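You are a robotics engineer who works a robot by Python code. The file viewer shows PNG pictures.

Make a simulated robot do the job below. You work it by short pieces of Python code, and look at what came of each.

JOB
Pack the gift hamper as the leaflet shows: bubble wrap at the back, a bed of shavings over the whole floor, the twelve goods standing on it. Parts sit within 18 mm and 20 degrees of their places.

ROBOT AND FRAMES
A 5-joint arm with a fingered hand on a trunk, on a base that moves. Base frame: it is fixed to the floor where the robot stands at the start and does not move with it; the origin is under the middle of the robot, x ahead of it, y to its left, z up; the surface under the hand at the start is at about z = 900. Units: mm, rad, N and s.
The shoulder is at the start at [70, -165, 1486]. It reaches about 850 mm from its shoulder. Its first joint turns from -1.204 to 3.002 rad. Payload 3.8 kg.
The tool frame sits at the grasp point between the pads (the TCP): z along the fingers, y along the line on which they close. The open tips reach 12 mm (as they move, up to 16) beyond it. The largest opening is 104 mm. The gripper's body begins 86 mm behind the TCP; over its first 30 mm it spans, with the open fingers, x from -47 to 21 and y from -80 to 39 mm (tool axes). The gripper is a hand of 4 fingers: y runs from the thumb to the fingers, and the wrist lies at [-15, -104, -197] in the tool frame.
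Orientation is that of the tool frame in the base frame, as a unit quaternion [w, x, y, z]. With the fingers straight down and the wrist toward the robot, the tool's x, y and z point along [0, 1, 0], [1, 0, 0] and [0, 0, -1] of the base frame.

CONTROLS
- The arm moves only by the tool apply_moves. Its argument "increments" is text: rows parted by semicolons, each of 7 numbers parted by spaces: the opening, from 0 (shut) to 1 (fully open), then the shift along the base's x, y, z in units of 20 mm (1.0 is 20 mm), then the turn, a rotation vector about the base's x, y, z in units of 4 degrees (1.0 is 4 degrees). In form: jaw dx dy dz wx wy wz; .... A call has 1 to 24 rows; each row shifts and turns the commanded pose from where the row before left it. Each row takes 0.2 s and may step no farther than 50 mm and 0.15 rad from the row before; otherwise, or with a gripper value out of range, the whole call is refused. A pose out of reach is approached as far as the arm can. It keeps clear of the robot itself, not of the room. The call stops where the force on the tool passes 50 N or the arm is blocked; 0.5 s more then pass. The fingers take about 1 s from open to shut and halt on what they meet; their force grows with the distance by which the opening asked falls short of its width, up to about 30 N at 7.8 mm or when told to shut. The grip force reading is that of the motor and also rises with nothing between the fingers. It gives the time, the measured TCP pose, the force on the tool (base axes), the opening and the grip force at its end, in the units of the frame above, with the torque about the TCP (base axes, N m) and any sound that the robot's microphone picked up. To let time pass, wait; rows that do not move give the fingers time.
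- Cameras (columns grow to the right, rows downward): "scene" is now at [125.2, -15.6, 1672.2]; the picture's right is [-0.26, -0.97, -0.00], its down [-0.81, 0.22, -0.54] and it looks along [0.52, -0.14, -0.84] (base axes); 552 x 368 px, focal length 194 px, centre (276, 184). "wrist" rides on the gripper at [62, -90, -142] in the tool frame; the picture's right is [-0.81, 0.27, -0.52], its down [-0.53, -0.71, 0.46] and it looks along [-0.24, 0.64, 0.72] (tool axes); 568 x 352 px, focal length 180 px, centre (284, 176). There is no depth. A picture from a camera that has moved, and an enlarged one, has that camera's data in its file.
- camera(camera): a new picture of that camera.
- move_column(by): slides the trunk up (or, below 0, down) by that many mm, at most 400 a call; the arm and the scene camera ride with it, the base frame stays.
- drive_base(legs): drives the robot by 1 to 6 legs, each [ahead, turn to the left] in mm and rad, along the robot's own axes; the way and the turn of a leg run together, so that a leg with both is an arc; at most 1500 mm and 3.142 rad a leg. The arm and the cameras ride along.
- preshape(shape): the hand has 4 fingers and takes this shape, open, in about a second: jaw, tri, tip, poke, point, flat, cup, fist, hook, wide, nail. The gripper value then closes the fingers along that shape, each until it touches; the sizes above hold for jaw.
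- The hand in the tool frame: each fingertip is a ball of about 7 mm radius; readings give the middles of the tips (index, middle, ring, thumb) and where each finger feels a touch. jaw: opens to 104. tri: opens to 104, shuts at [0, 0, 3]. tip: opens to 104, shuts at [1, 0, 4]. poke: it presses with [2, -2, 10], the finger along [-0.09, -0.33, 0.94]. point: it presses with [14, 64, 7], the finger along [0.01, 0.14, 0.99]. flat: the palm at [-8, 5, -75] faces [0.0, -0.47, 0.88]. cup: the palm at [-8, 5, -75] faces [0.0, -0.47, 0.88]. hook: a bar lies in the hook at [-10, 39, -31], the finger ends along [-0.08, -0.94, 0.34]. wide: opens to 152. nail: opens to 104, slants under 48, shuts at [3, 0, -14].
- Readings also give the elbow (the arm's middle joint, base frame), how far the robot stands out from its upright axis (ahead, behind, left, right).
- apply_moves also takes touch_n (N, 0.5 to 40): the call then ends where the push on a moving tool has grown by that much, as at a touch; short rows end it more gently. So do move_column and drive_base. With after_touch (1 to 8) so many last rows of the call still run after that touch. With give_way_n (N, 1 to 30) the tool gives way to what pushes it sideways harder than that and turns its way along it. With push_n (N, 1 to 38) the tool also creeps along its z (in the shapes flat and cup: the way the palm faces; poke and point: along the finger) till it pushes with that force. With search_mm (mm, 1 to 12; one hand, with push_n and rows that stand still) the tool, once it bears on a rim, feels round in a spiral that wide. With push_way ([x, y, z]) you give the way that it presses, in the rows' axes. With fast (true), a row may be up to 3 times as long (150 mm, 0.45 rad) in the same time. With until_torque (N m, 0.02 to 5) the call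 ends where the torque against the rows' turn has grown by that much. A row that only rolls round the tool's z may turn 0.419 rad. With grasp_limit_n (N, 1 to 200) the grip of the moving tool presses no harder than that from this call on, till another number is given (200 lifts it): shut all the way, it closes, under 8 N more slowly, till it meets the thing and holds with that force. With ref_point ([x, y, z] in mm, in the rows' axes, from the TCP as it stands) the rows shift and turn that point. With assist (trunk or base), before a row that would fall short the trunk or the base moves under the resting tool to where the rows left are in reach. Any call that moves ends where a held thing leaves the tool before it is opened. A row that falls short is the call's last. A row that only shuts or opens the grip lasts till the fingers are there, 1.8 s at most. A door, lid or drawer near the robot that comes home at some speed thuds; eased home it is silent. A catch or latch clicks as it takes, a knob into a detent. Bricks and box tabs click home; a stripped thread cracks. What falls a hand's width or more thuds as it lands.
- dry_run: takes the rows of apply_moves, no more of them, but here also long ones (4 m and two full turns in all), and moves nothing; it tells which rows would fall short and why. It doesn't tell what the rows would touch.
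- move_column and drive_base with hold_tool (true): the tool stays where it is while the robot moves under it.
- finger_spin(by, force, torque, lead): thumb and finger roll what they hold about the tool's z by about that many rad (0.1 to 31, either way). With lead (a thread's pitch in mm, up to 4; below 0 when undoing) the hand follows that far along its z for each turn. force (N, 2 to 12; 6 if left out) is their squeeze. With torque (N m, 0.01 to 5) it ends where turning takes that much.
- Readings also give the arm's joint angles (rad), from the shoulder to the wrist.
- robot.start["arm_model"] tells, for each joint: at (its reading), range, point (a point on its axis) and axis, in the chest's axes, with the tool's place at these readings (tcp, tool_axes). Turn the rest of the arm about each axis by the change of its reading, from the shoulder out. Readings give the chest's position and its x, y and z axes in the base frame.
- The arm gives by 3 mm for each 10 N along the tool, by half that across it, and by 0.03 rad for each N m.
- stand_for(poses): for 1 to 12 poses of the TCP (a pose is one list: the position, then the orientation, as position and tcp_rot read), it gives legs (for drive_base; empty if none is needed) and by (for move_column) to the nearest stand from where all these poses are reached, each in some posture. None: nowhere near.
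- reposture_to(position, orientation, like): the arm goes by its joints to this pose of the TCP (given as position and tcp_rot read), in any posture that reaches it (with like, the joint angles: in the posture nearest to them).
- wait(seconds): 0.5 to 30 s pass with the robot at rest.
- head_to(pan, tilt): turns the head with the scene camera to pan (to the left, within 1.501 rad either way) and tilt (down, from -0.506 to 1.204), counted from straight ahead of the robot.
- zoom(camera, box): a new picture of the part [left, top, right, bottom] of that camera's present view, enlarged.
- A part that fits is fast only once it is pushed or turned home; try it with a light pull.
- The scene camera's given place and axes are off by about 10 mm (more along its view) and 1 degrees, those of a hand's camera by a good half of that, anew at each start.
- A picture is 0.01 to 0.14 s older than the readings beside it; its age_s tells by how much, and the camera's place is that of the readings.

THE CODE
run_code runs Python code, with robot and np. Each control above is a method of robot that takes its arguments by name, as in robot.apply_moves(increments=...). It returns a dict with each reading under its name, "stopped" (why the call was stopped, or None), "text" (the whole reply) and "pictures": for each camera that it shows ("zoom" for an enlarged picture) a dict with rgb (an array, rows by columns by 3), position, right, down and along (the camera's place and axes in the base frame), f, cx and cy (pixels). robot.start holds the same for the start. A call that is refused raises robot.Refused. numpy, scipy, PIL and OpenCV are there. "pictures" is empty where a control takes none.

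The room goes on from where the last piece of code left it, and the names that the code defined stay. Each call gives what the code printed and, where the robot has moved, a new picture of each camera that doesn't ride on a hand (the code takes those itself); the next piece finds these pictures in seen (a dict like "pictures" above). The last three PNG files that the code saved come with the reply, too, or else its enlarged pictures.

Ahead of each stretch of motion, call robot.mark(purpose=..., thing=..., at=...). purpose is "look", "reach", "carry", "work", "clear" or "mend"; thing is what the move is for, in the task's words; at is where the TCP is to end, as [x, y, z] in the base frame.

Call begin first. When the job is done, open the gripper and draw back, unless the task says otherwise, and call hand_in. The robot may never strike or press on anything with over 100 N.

Request:
begin()

```text
The code runs in /workdir/runs/start0.
time_s: 0.0
position: [408.6, -639.8, 1130.9]
tcp_rot: [0.002, 0.708, 0.707, -0.001]
force: [0.5, -0.2, -0.6]
torque: [0.02, -0.02, 0.0]
finger_gap: 103.3
finger_force: 0.0
shape: jaw
fingertips: [[6.6, 57.6, 3.3], [-10.9, 59.1, 3.9], [-27.6, 60.0, -0.1], [0.0, -59.1, 1.4]]
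joint angles: [-0.925, 1.756, 0.0, 1.086, 0.0, 0.483, 1.756]
elbow: [137.1, -498.9, 1499.9]
trunk travel left (down, up): [-938.0, 2.0]
robot x, y, heading: [3.2, 9.1, -0.004]
stands out: [484.0, 272.0, 309.0, 709.0]
chest position: [-0.1, 4.6, 1486.0]
chest axes: [[1.0, -0.0002, 0.0], [0.0002, 1.0, 0.0003], [0.0, -0.0003, 1.0]]
head pan, tilt: [-0.262, 1.0]
at 0 s; pictures: scene
```

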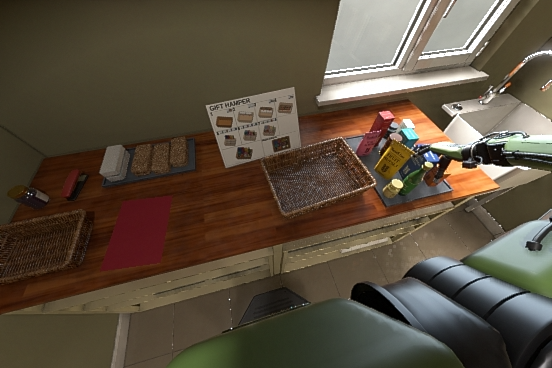

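```python
from PIL import Image
import os
print(robot.start.keys())
print(robot.start['arm_model'])
def save(p,name,s=1):
    im=Image.fromarray(p['rgb'].astype(np.uint8))
    if s!=1: im=im.resize((int(im.width*s),int(im.height*s)),Image.LANCZOS)
    im.save(name)
z=robot.zoom(camera='scene',box=[200,80,320,170])
p=z['pictures']['zoom']; print({k:v for k,v in p.items() if k!='rgb'},p['rgb'].shape)
save(p,'z1.png',2)
z=robot.zoom(camera='scene',box=[340,100,470,210]); save(z['pictures']['zoom'],'z2.png',2)
z=robot.zoom(camera='scene',box=[90,120,210,200]); save(z['pictures']['zoom'],'z3.png',2)
```

```text
dict_keys(['stopped', 'text', 'time_s', 'position', 'tcp_rot', 'force', 'torque', 'finger_gap', 'finger_force', 'shape', 'fingertips', 'joint angles', 'elbow', 'trunk travel left (down, up)', 'robot x, y, heading', 'stands out', 'chest position', 'chest axes', 'head pan, tilt', 'pictures', 'arm_model'])
{'at': [-0.92537, 1.75563, 0.0, 1.08577, 0.0, 0.48381, 1.75528], 'range': [[-1.15192, 2.96706], [-0.40143, 2.56563], [0.0, 0.0], [0.03491, 2.51327], [0.0, 0.0], [-2.00713, 2.00713], [-3.00197, 3.00197]], 'point': [[69.9, -99.9, 0.1], [69.9, -169.1, 0.1], [84.9, -269.2, 11.4], [137.6, -502.8, 14.1], [187.6, -570.2, -31.4], [303.4, -658.6, -157.6], [336.5, -658.7, -201.6]], 'axis': [[0.0, -1.0, 0.0003], [-0.6016, 0.0003, 0.7988], [0.0, 0.0, 0.0], [0.7852, 0.184, 0.5913], [0.0, 0.0, 0.0], [0.7852, 0.184, 0.5913], [0.6018, -0.0015, -0.7987]], 'slides': [False, False, False, False, False, False, False], 'tcp': [407.9, -643.9, -354.9], 'tool_axes': [[0.0004, 1.0, -0.0016], [1.0, -0.0004, -0.0001], [-0.0001, -0.0016, -1.0]]}
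{'position': array([ 125.2,  -15.6, 1672.2]), 'right': array([-2.591e-01, -9.659e-01, -3.000e-04]), 'down': array([-0.813 ,  0.2183, -0.5398]), 'along': array([ 0.5214, -0.1396, -0.8418]), 'f': 795.2, 'cx': 341.4, 'cy': 425.2, 'age_s': 0.041} (368, 552, 3)
at 0 s; pictures: z1.png, z2.png, z3.png
```

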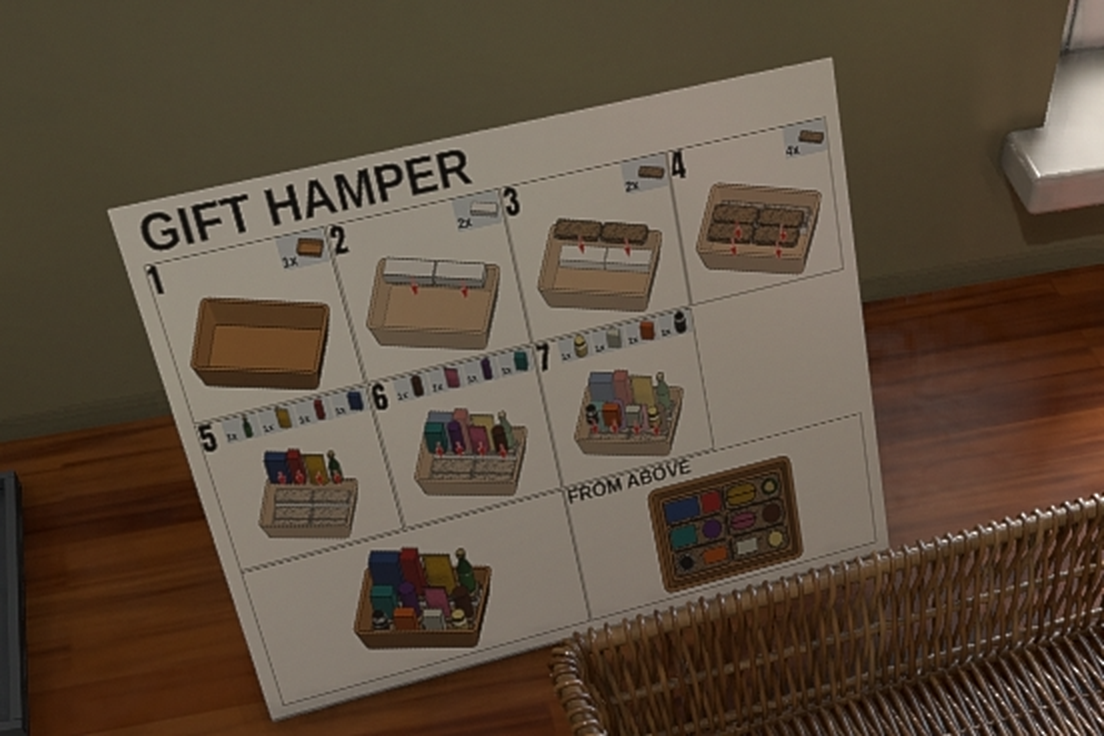

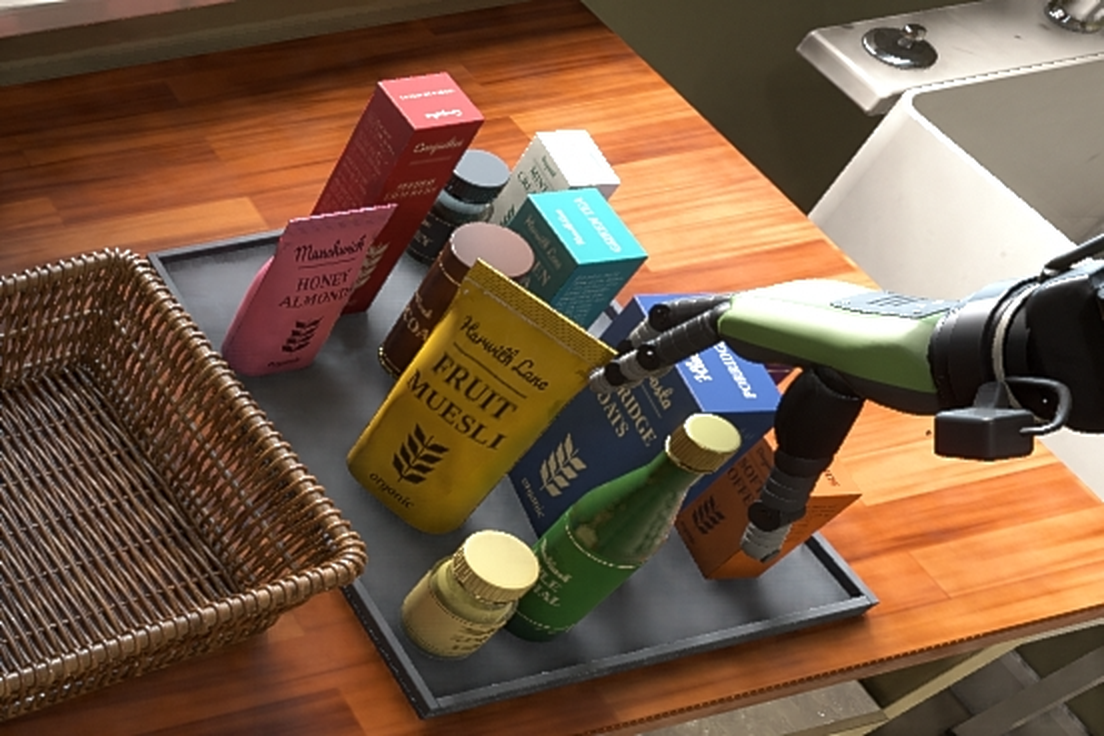

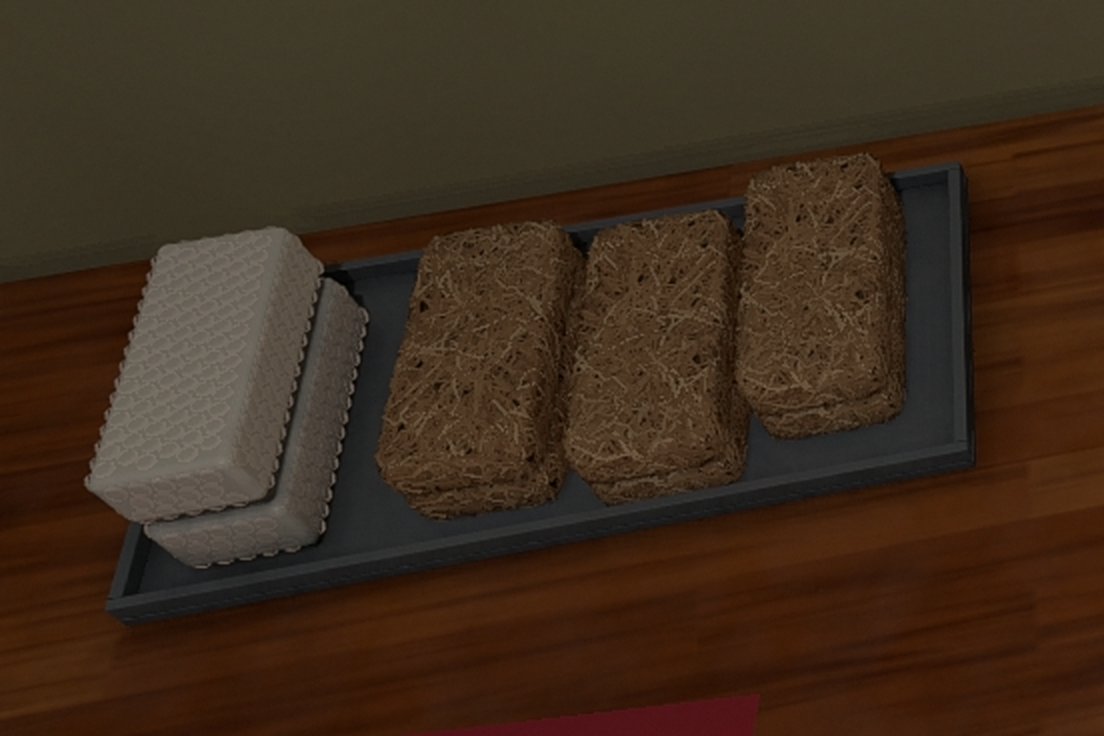

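```python
def zm(box,name,cam='scene',s=2):
    z=robot.zoom(camera=cam,box=box); p=z['pictures']['zoom']; save(p,name,s); return p
pa=zm([262,123,298,147],'z1.png')
pb=zm([225,130,267,158],'z2.png')
pc=zm([240,90,294,126],'z3.png')
```

```text
at 0 s; pictures: z1.png, z2.png, z3.png
```

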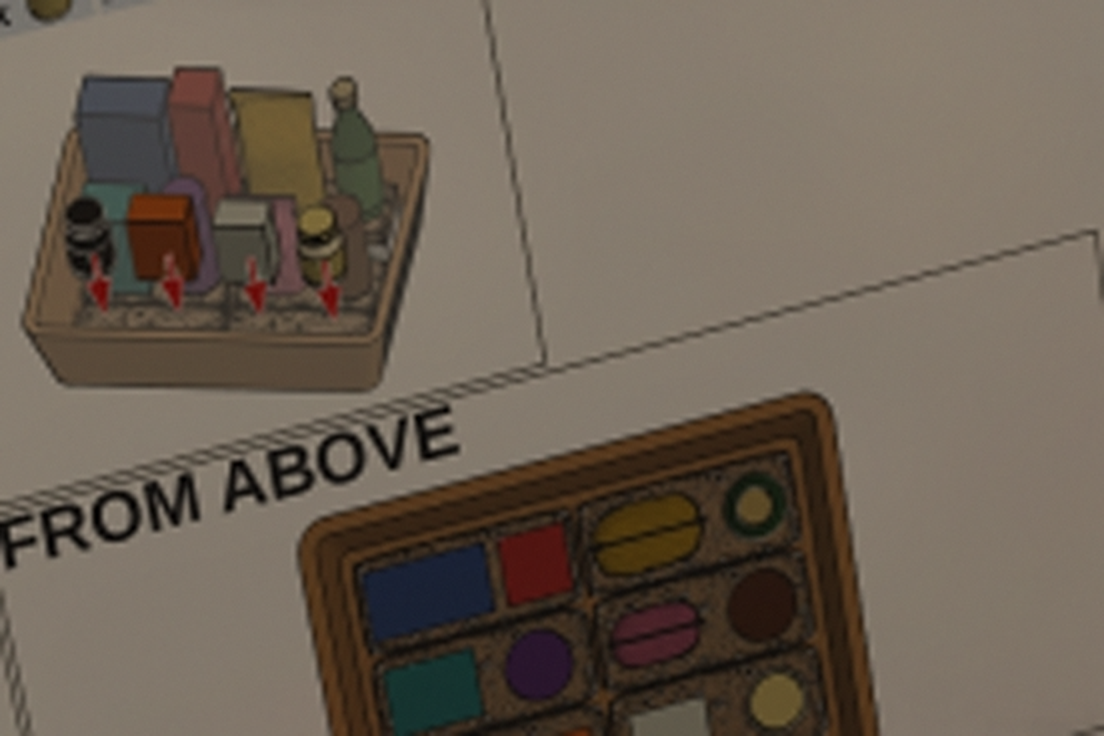

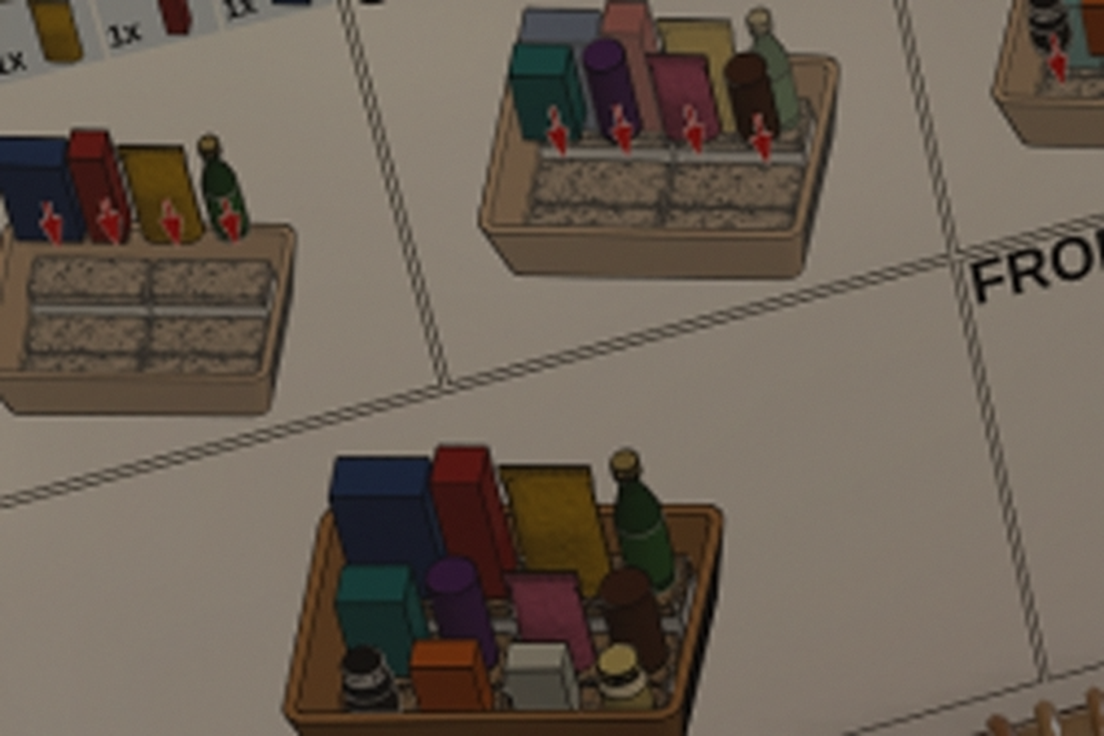

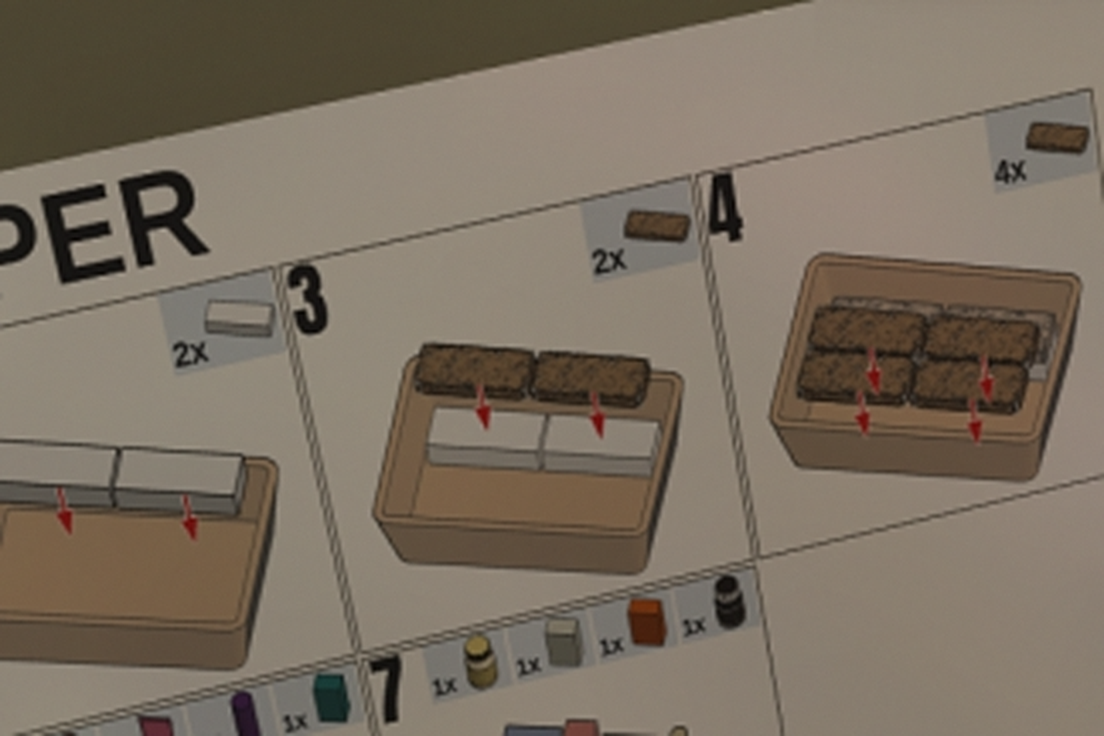

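```python
pa=zm([265,133,298,155],'z1.png')
pb=zm([250,125,390,220],'z2.png')
pc=zm([0,140,210,290],'z3.png')
```

```text
at 0 s; pictures: z1.png, z2.png, z3.png
```

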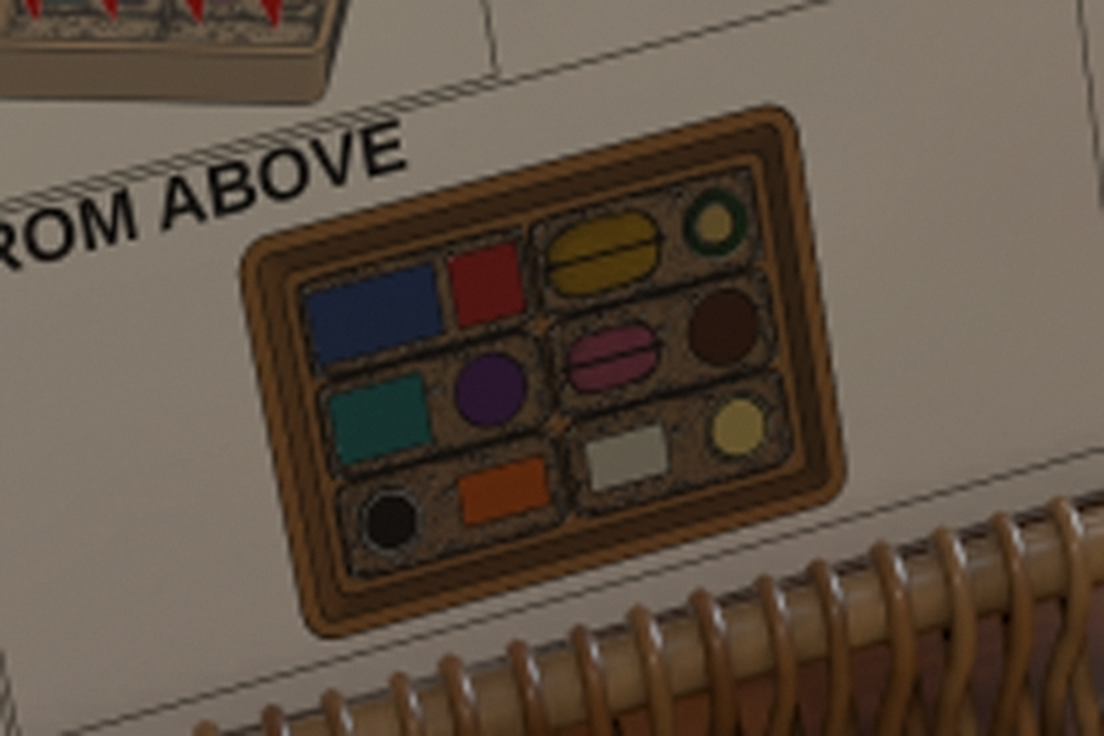

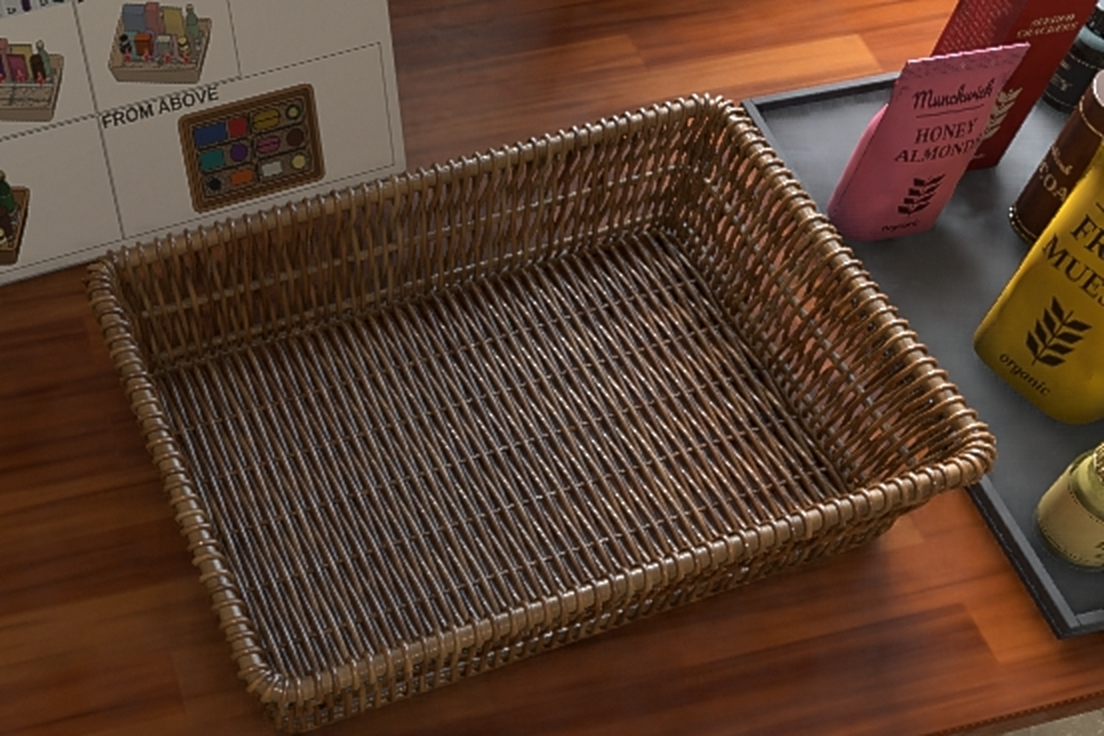

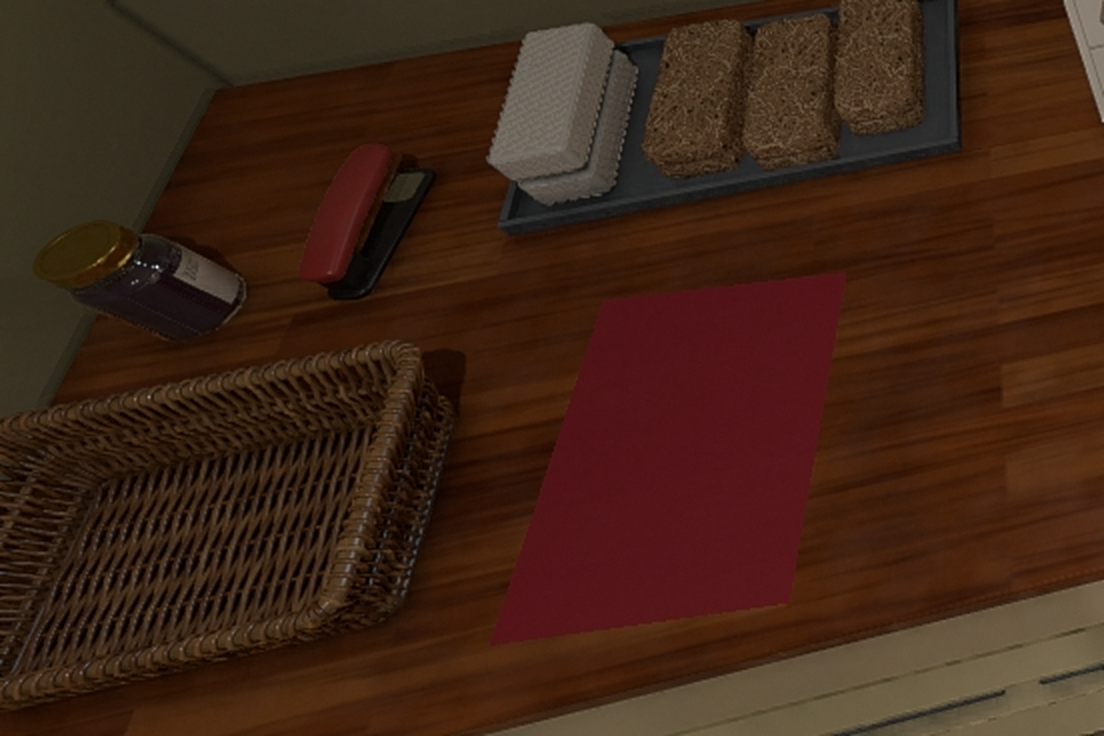

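```python
import time
from scipy.spatial.transform import Rotation as Rot
np.set_printoptions(precision=3,suppress=True,linewidth=150)
def ray(p,u,v):
    d=np.array(p['along'])+np.array(p['right'])*(u-p['cx'])/p['f']+np.array(p['down'])*(v-p['cy'])/p['f']
    return np.array(p['position'],float),d/np.linalg.norm(d)
def bp(p,u,v,z=900):
    o,d=ray(p,u,v); return o+d*(z-o[2])/d[2]
def proj(p,X):
    X=np.array(X,float)-p['position']; w=X@p['along']
    return np.stack([p['cx']+p['f']*(X@p['right'])/w,p['cy']+p['f']*(X@p['down'])/w],-1)
S0=robot.start['pictures']['scene']
for n,(u,v) in dict(frontL=(10,312),frontR=(498,188),backL=(45,157),backR=(408,100),trayFL=(104,187),trayFR=(195,170),trayBR=(194,138),gFL=(388,209),gFR=(452,192),gBL=(351,138),leafL=(226,168)).items():
    print(n,bp(S0,u,v))
for h in (980,1000,1020):
  print(h,[bp(pb,u/2,v/2,h) for u,v in [(100,265),(720,100),(990,455),(275,695)]])
print([bp(pb,u/2,v/2,905) for u,v in [(155,375),(665,228),(845,490)]])
print(robot.start['text'])
print(os.cpu_count())
```

```text
frontL [345.067 839.462 900.   ]
frontR [  314.3   -1135.628   900.   ]
backL [1074.174  968.912  900.   ]
backR [ 1008.748 -1143.57    900.   ]
trayFL [795.75  636.726 900.   ]
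trayFR [786.788 221.92  900.   ]
trayBR [1015.179  217.992  900.   ]
gFL [ 352.027 -581.382  900.   ]
gFR [ 351.698 -913.22   900.   ]
gBL [ 788.764 -625.017  900.   ]
leafL [759.455  72.287 900.   ]
980 [array([ 702.013, -101.682,  980.   ]), array([ 732.622, -517.33 ,  980.   ]), array([ 444.907, -541.546,  980.   ]), array([ 410.415, -124.623,  980.   ])]
1000 [array([ 685.346,  -99.195, 1000.   ]), array([ 715.071, -502.834, 1000.   ]), array([ 435.67, -526.35, 1000.  ]), array([ 402.174, -121.473, 1000.   ])]
1020 [array([ 668.68 ,  -96.707, 1020.   ]), array([ 697.521, -488.337, 1020.   ]), array([ 426.432, -511.153, 1020.   ]), array([ 393.933, -118.323, 1020.   ])]
[array([ 668.499, -124.626,  905.   ]), array([ 697.621, -483.808,  905.   ]), array([ 479.791, -501.895,  905.   ])]
time_s: 0.0
position: [408.6, -639.8, 1130.9]
tcp_rot: [0.002, 0.708, 0.707, -0.001]
force: [0.5, -0.2, -0.6]
torque: [0.02, -0.02, 0.0]
finger_gap: 103.3
finger_force: 0.0
shape: jaw
fingertips: [[6.6, 57.6, 3.3], [-10.9, 59.1, 3.9], [-27.6, 60.0, -0.1], [0.0, -59.1, 1.4]]
joint angles: [-0.925, 1.756, 0.0, 1.086, 0.0, 0.483, 1.756]
elbow: [137.1, -498.9, 1499.9]
trunk travel left (down, up): [-938.0, 2.0]
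robot x, y, heading: [3.2, 9.1, -0.004]
stands out: [484.0, 272.0, 309.0, 709.0]
chest position: [-0.1, 4.6, 1486.0]
chest axes: [[1.0, -0.0002, 0.0], [0.0002, 1.0, 0.0003], [0.0, -0.0003, 1.0]]
head pan, tilt: [-0.262, 1.0]
2
at 0 s; pictures: none, as the robot has not moved
```

```python
p1=zm([190,240,370,360],'z1.png')
p2=zm([0,230,210,368],'z2.png')
p3=zm([370,150,552,280],'z3.png')
```

```text
at 0 s; pictures: z1.png, z2.png, z3.png
```

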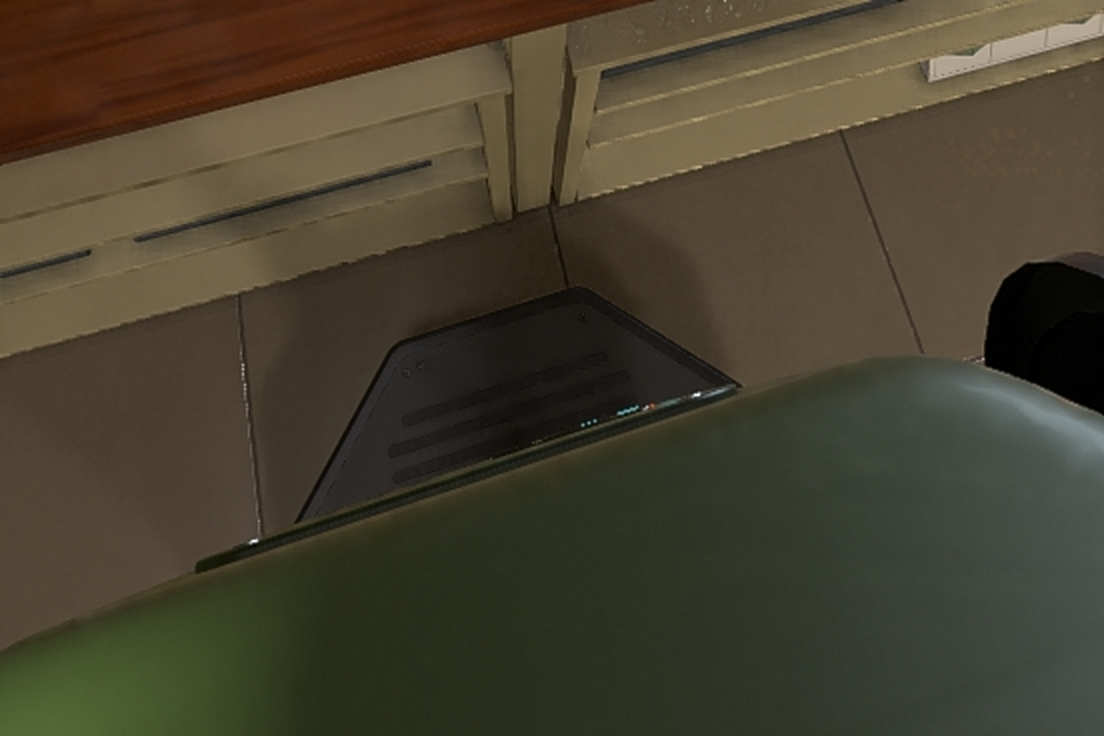

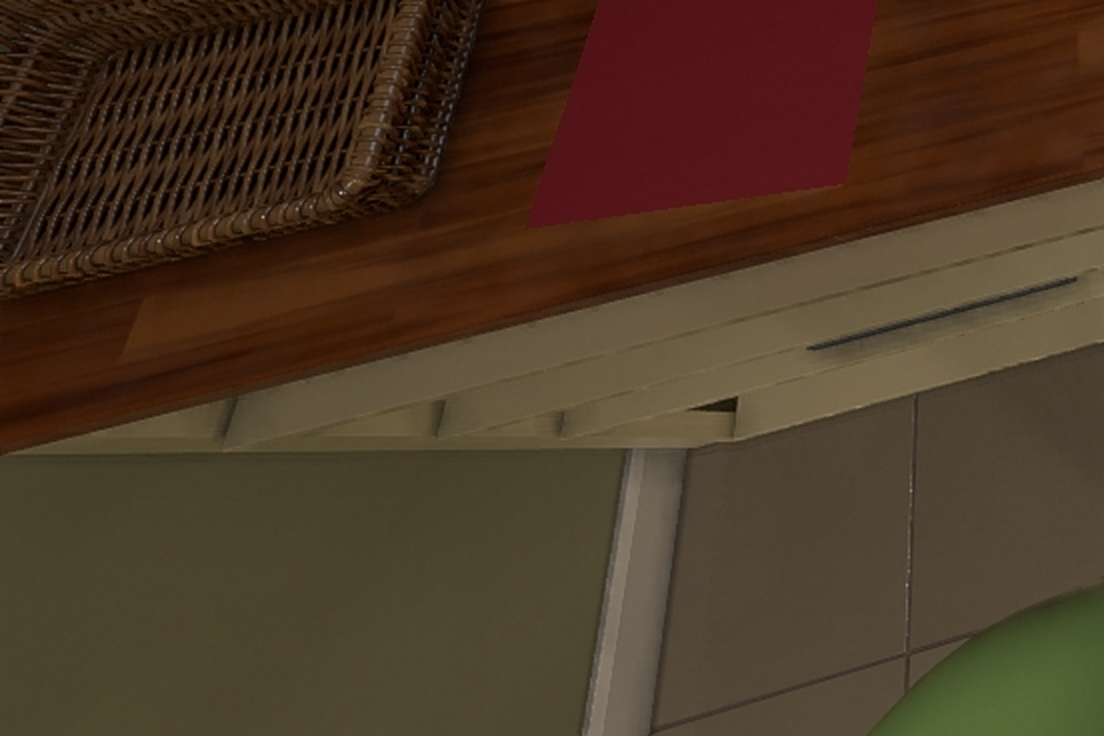

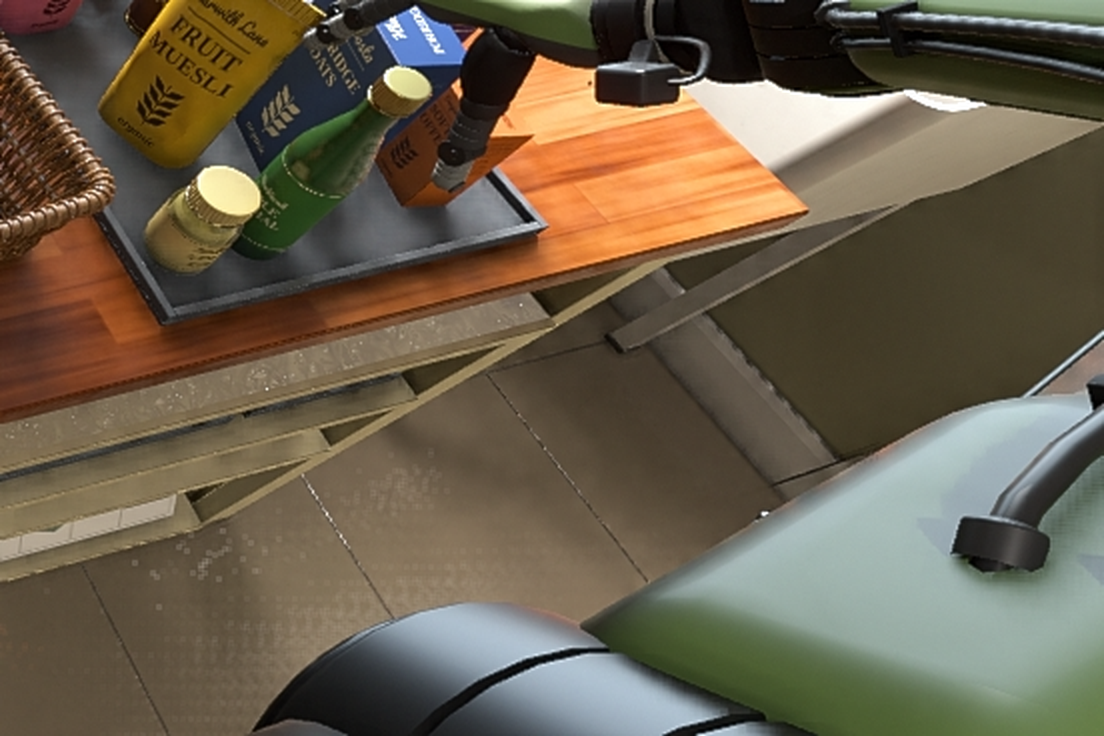

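```python
for z in (0,150,300,400):
    print(z,[bp(p1,u/2,v/2,z) for u,v in [(395,343),(582,288),(742,385),(297,522)]])
for z in (0,100): print('cab',z,[bp(p1,u/2,v/2,z) for u,v in [(0,355),(510,220),(1100,60)]])
print('edge',[bp(p1,u/2,v/2,900) for u,v in [(0,165),(640,0)]],[bp(p2,u/2,v/2,900) for u,v in [(0,452),(1100,182)]],[bp(p3,u/2,v/2,900) for u,v in [(0,420),(808,212)]])
print('wallL',[bp(p2,u/2,v/2,0) for u,v in [(688,450),(650,730)]])
print('wallR',[bp(p3,u/2,v/2,0) for u,v in [(612,305),(780,490)]])
AM=robot.start['arm_model']
Q0=np.array(AM['at']); PT=np.array(AM['point']); AX=np.array(AM['axis']); RNG=np.array(AM['range'])
JI=[0,1,3,5,6]
for i in JI: AX[i]/=np.linalg.norm(AX[i])
T0=np.array(AM['tcp']); R0=np.array(AM['tool_axes']).T
u_,s_,vt_=np.linalg.svd(R0); R0=u_@vt_
def rodr(a,t):
    K=np.array([[0,-a[2],a[1]],[a[2],0,-a[0]],[-a[1],a[0],0]])
    return np.eye(3)+np.sin(t)*K+(1-np.cos(t))*K@K
def fk(q5,full=False):
    R=np.eye(3); t=np.zeros(3); pts=[];axs=[]
    for k,i in enumerate(JI):
        pts.append(R@PT[i]+t); axs.append(R@AX[i])
        Ri=rodr(AX[i],q5[k]-Q0[i]); ti=PT[i]-Ri@PT[i]
        t=R@ti+t; R=R@Ri
    if full: return R@T0+t,R@R0,np.array(pts),np.array(axs)
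    return R@T0+t,R@R0
print(fk(Q0[JI]))
print(fk(np.zeros(5),True))
print('wrist in tool',R0.T@(PT[5]-T0), 'roll axis in tool',R0.T@AX[6])
```

```text
0 [array([244.647, 119.691,   0.   ]), array([ 242.633, -116.829,    0.   ]), array([  94.246, -272.634,    0.   ]), array([100.253, 262.816,   0.   ])]
150 [array([233.932, 107.555, 150.   ]), array([ 232.099, -107.749,  150.   ]), array([  97.023, -249.577,  150.   ]), array([102.491, 237.841, 150.   ])]
300 [array([223.218,  95.419, 300.   ]), array([221.565, -98.668, 300.   ]), array([  99.799, -226.521,  300.   ]), array([104.729, 212.867, 300.   ])]
400 [array([216.075,  87.328, 400.   ]), array([214.542, -92.615, 400.   ]), array([ 101.651, -211.15 ,  400.   ]), array([106.221, 196.217, 400.   ])]
cab 0 [array([356.214, 584.242,   0.   ]), array([340.441, -49.752,   0.   ]), array([ 324.438, -879.771,    0.   ])]
cab 100 [array([342.399, 548.37 , 100.   ]), array([327.569, -47.709, 100.   ]), array([ 312.523, -828.092,  100.   ])]
edge [array([333.745, 258.568, 900.   ]), array([ 328.762, -145.638,  900.   ])] [array([347.243, 868.969, 900.   ]), array([330.366, 188.582, 900.   ])] [array([ 323.947, -417.932,  900.   ]), array([  314.549, -1146.033,   900.   ])]
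wallL [array([365.897, 995.965,   0.   ]), array([  75.497, 1003.728,    0.   ])]
wallR [array([  472.403, -1984.498,     0.   ]), array([  142.403, -1991.023,     0.   ])]
(array([ 407.9, -643.9, -354.9]), array([[ 0.   ,  1.   , -0.   ],
       [ 1.   , -0.   , -0.002],
       [-0.002, -0.   , -1.   ]]))
(array([  34.709, -154.294, -843.316]), array([[-0.   ,  0.799, -0.602],
       [ 1.   , -0.   , -0.   ],
       [-0.   , -0.602, -0.799]]), array([[  69.9  ,  -99.9  ,    0.1  ],
       [  69.917, -169.1  ,    0.108],
       [  99.587, -169.252, -339.383],
       [  69.92 , -169.338, -622.869],
       [  69.915, -169.311, -677.929]]), array([[ 0., -1.,  0.],
       [-1.,  0., -0.],
       [-0., -1.,  0.],
       [-0., -1.,  0.],
       [ 0., -0., -1.]]))
wrist in tool [ -15.057 -104.514 -197.266] roll axis in tool [0.    0.602 0.799]
at 0 s; pictures: none, as the robot has not moved
```

```python
W0=robot.camera(camera='wrist')['pictures']['wrist']
print({k:v for k,v in W0.items() if k!='rgb'})
save(W0,'w0.png',2)
pw1=zm([100,0,470,230],'z1.png','wrist')
```

```text
{'position': array([ 317.3, -576.3, 1272.2]), 'right': array([ 0.273, -0.81 ,  0.519]), 'down': array([-0.714, -0.532, -0.455]), 'along': array([ 0.644, -0.246, -0.724]), 'f': 180.3, 'cx': 284.0, 'cy': 176.0, 'age_s': 0.033}
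at 0 s; pictures: w0.png, z1.png
```

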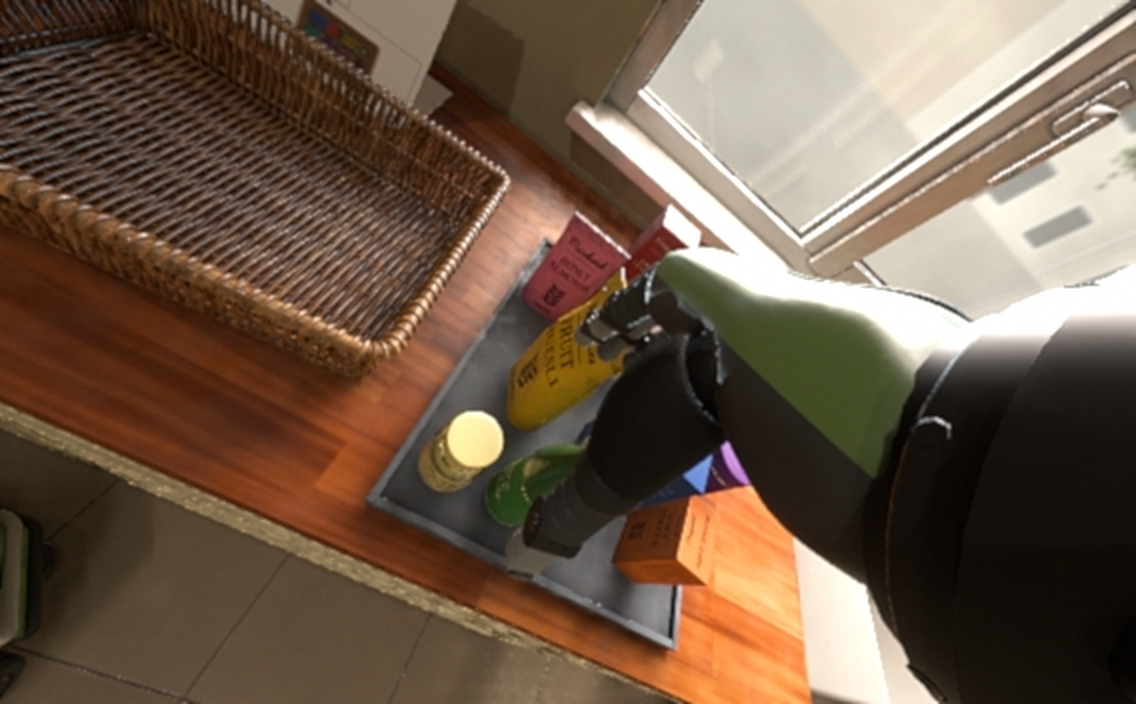

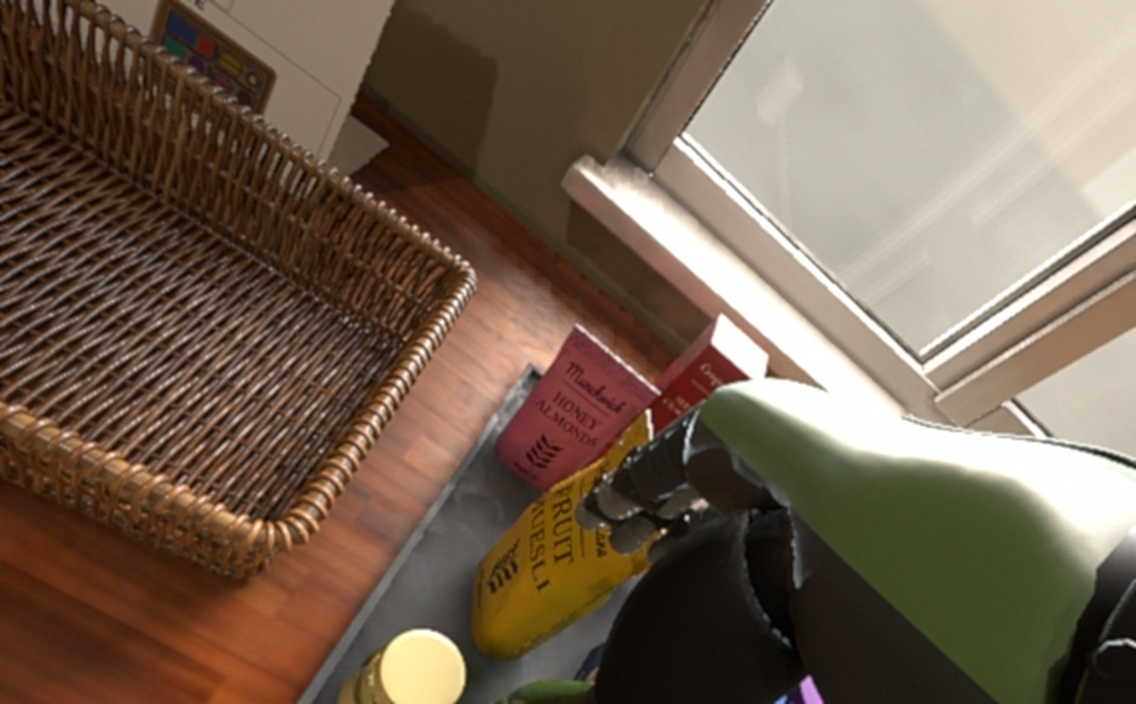

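```python
import cv2, pickle
from PIL import ImageDraw
def mosaic(cam,box,k=5):
    base=robot.camera(camera=cam)['pictures'][cam]
    H,Wd=base['rgb'].shape[:2]
    l,t,r,b=box
    out=np.zeros((int((b-t)*k),int((r-l)*k),3),np.uint8)
    f=base['f']*k; cx=(base['cx']-l)*k; cy=(base['cy']-t)*k
    tw,th=Wd/k,H/k
    nx=int(np.ceil((r-l)/(tw-2)));ny=int(np.ceil((b-t)/(th-2)))
    for j in range(ny):
        for i in range(nx):
            x0=min(l+i*(tw-2),Wd-tw); y0=min(t+j*(th-2),H-th)
            p=robot.zoom(camera=cam,box=[float(x0),float(y0),float(x0+tw),float(y0+th)])['pictures']['zoom']
            s=f/p['f']
            M=np.array([[s,0,cx-s*p['cx']+0.5*s-0.5],[0,s,cy-s*p['cy']+0.5*s-0.5]])
            w=cv2.warpAffine(p['rgb'].astype(np.uint8),M,out.shape[1::-1],flags=cv2.INTER_LINEAR)
            m=cv2.warpAffine(np.full((H,Wd),255,np.uint8),M,out.shape[1::-1],flags=cv2.INTER_LINEAR)>=254
            out[m]=w[m]
    P={k_:(np.array(v,float) if k_ in('position','right','down','along') else v) for k_,v in base.items() if k_!='rgb'}
    P.update(rgb=out,f=f,cx=cx,cy=cy,cam=cam)
    return P
def show(P,box,name,segs=None,pts=None,W=1200,gain=None,grid=True):
    l,t,r,b=[int(v) for v in box]; s=W/(r-l)
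    im=Image.fromarray(P['rgb']).crop((l,t,r,b)).resize((W,int(round((b-t)*s))),Image.BICUBIC)
    a=np.array(im).astype(float)
    if gain is None: gain=np.clip(230/max(np.percentile(a,99),1),1,3)
    im=Image.fromarray(np.clip(a*gain,0,255).astype(np.uint8))
    d=ImageDraw.Draw(im)
    if grid:
        st=[x for x in (5,10,20,50,100,200) if x*s>=55][0]
        for x in range((l//st+1)*st,r,st):
            d.line([((x-l)*s,0),((x-l)*s,8)],fill=(0,255,255)); d.text(((x-l)*s+2,8),str(x),fill=(0,255,255))
        for y in range((t//st+1)*st,b,st):
            d.line([(0,(y-t)*s),(8,(y-t)*s)],fill=(0,255,255)); d.text((10,(y-t)*s-5),str(y),fill=(0,255,255))
    for sg in (segs or []):
        sg=np.array(sg,float)
        if ((sg-P['position'])@P['along']).min()<10: continue
        uv=(proj(P,sg)-[l,t])*s
        d.line([tuple(x) for x in uv],fill=(0,255,0),width=1)
    for X in (pts if pts is not None else []):
        u,v=(proj(P,X)-[l,t])*s
        d.ellipse([u-3,v-3,u+3,v+3],outline=(255,0,255))
    im.save(name)
    V=dict(P); V.update(f=P['f']*s,cx=(P['cx']-l)*s,cy=(P['cy']-t)*s,rgb=np.array(im))
    return V
t=time.time()
M0=mosaic('scene',[0,70,552,320],6); MW0=mosaic('wrist',[0,0,420,352],4)
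print(time.time()-t,M0['rgb'].shape)
pickle.dump((M0,MW0),open('m0.pkl','wb'))
V1=show(M0,[2080,200,2780,860],'z1.png')
V2=show(MW0,[700,360,1640,1340],'z2.png',W=1100)
V3=show(M0,[570,360,1210,720],'z3.png')
```

```text
32.34920692443848 (1500, 3312, 3)
at 0 s; pictures: z1.png, z2.png, z3.png
```

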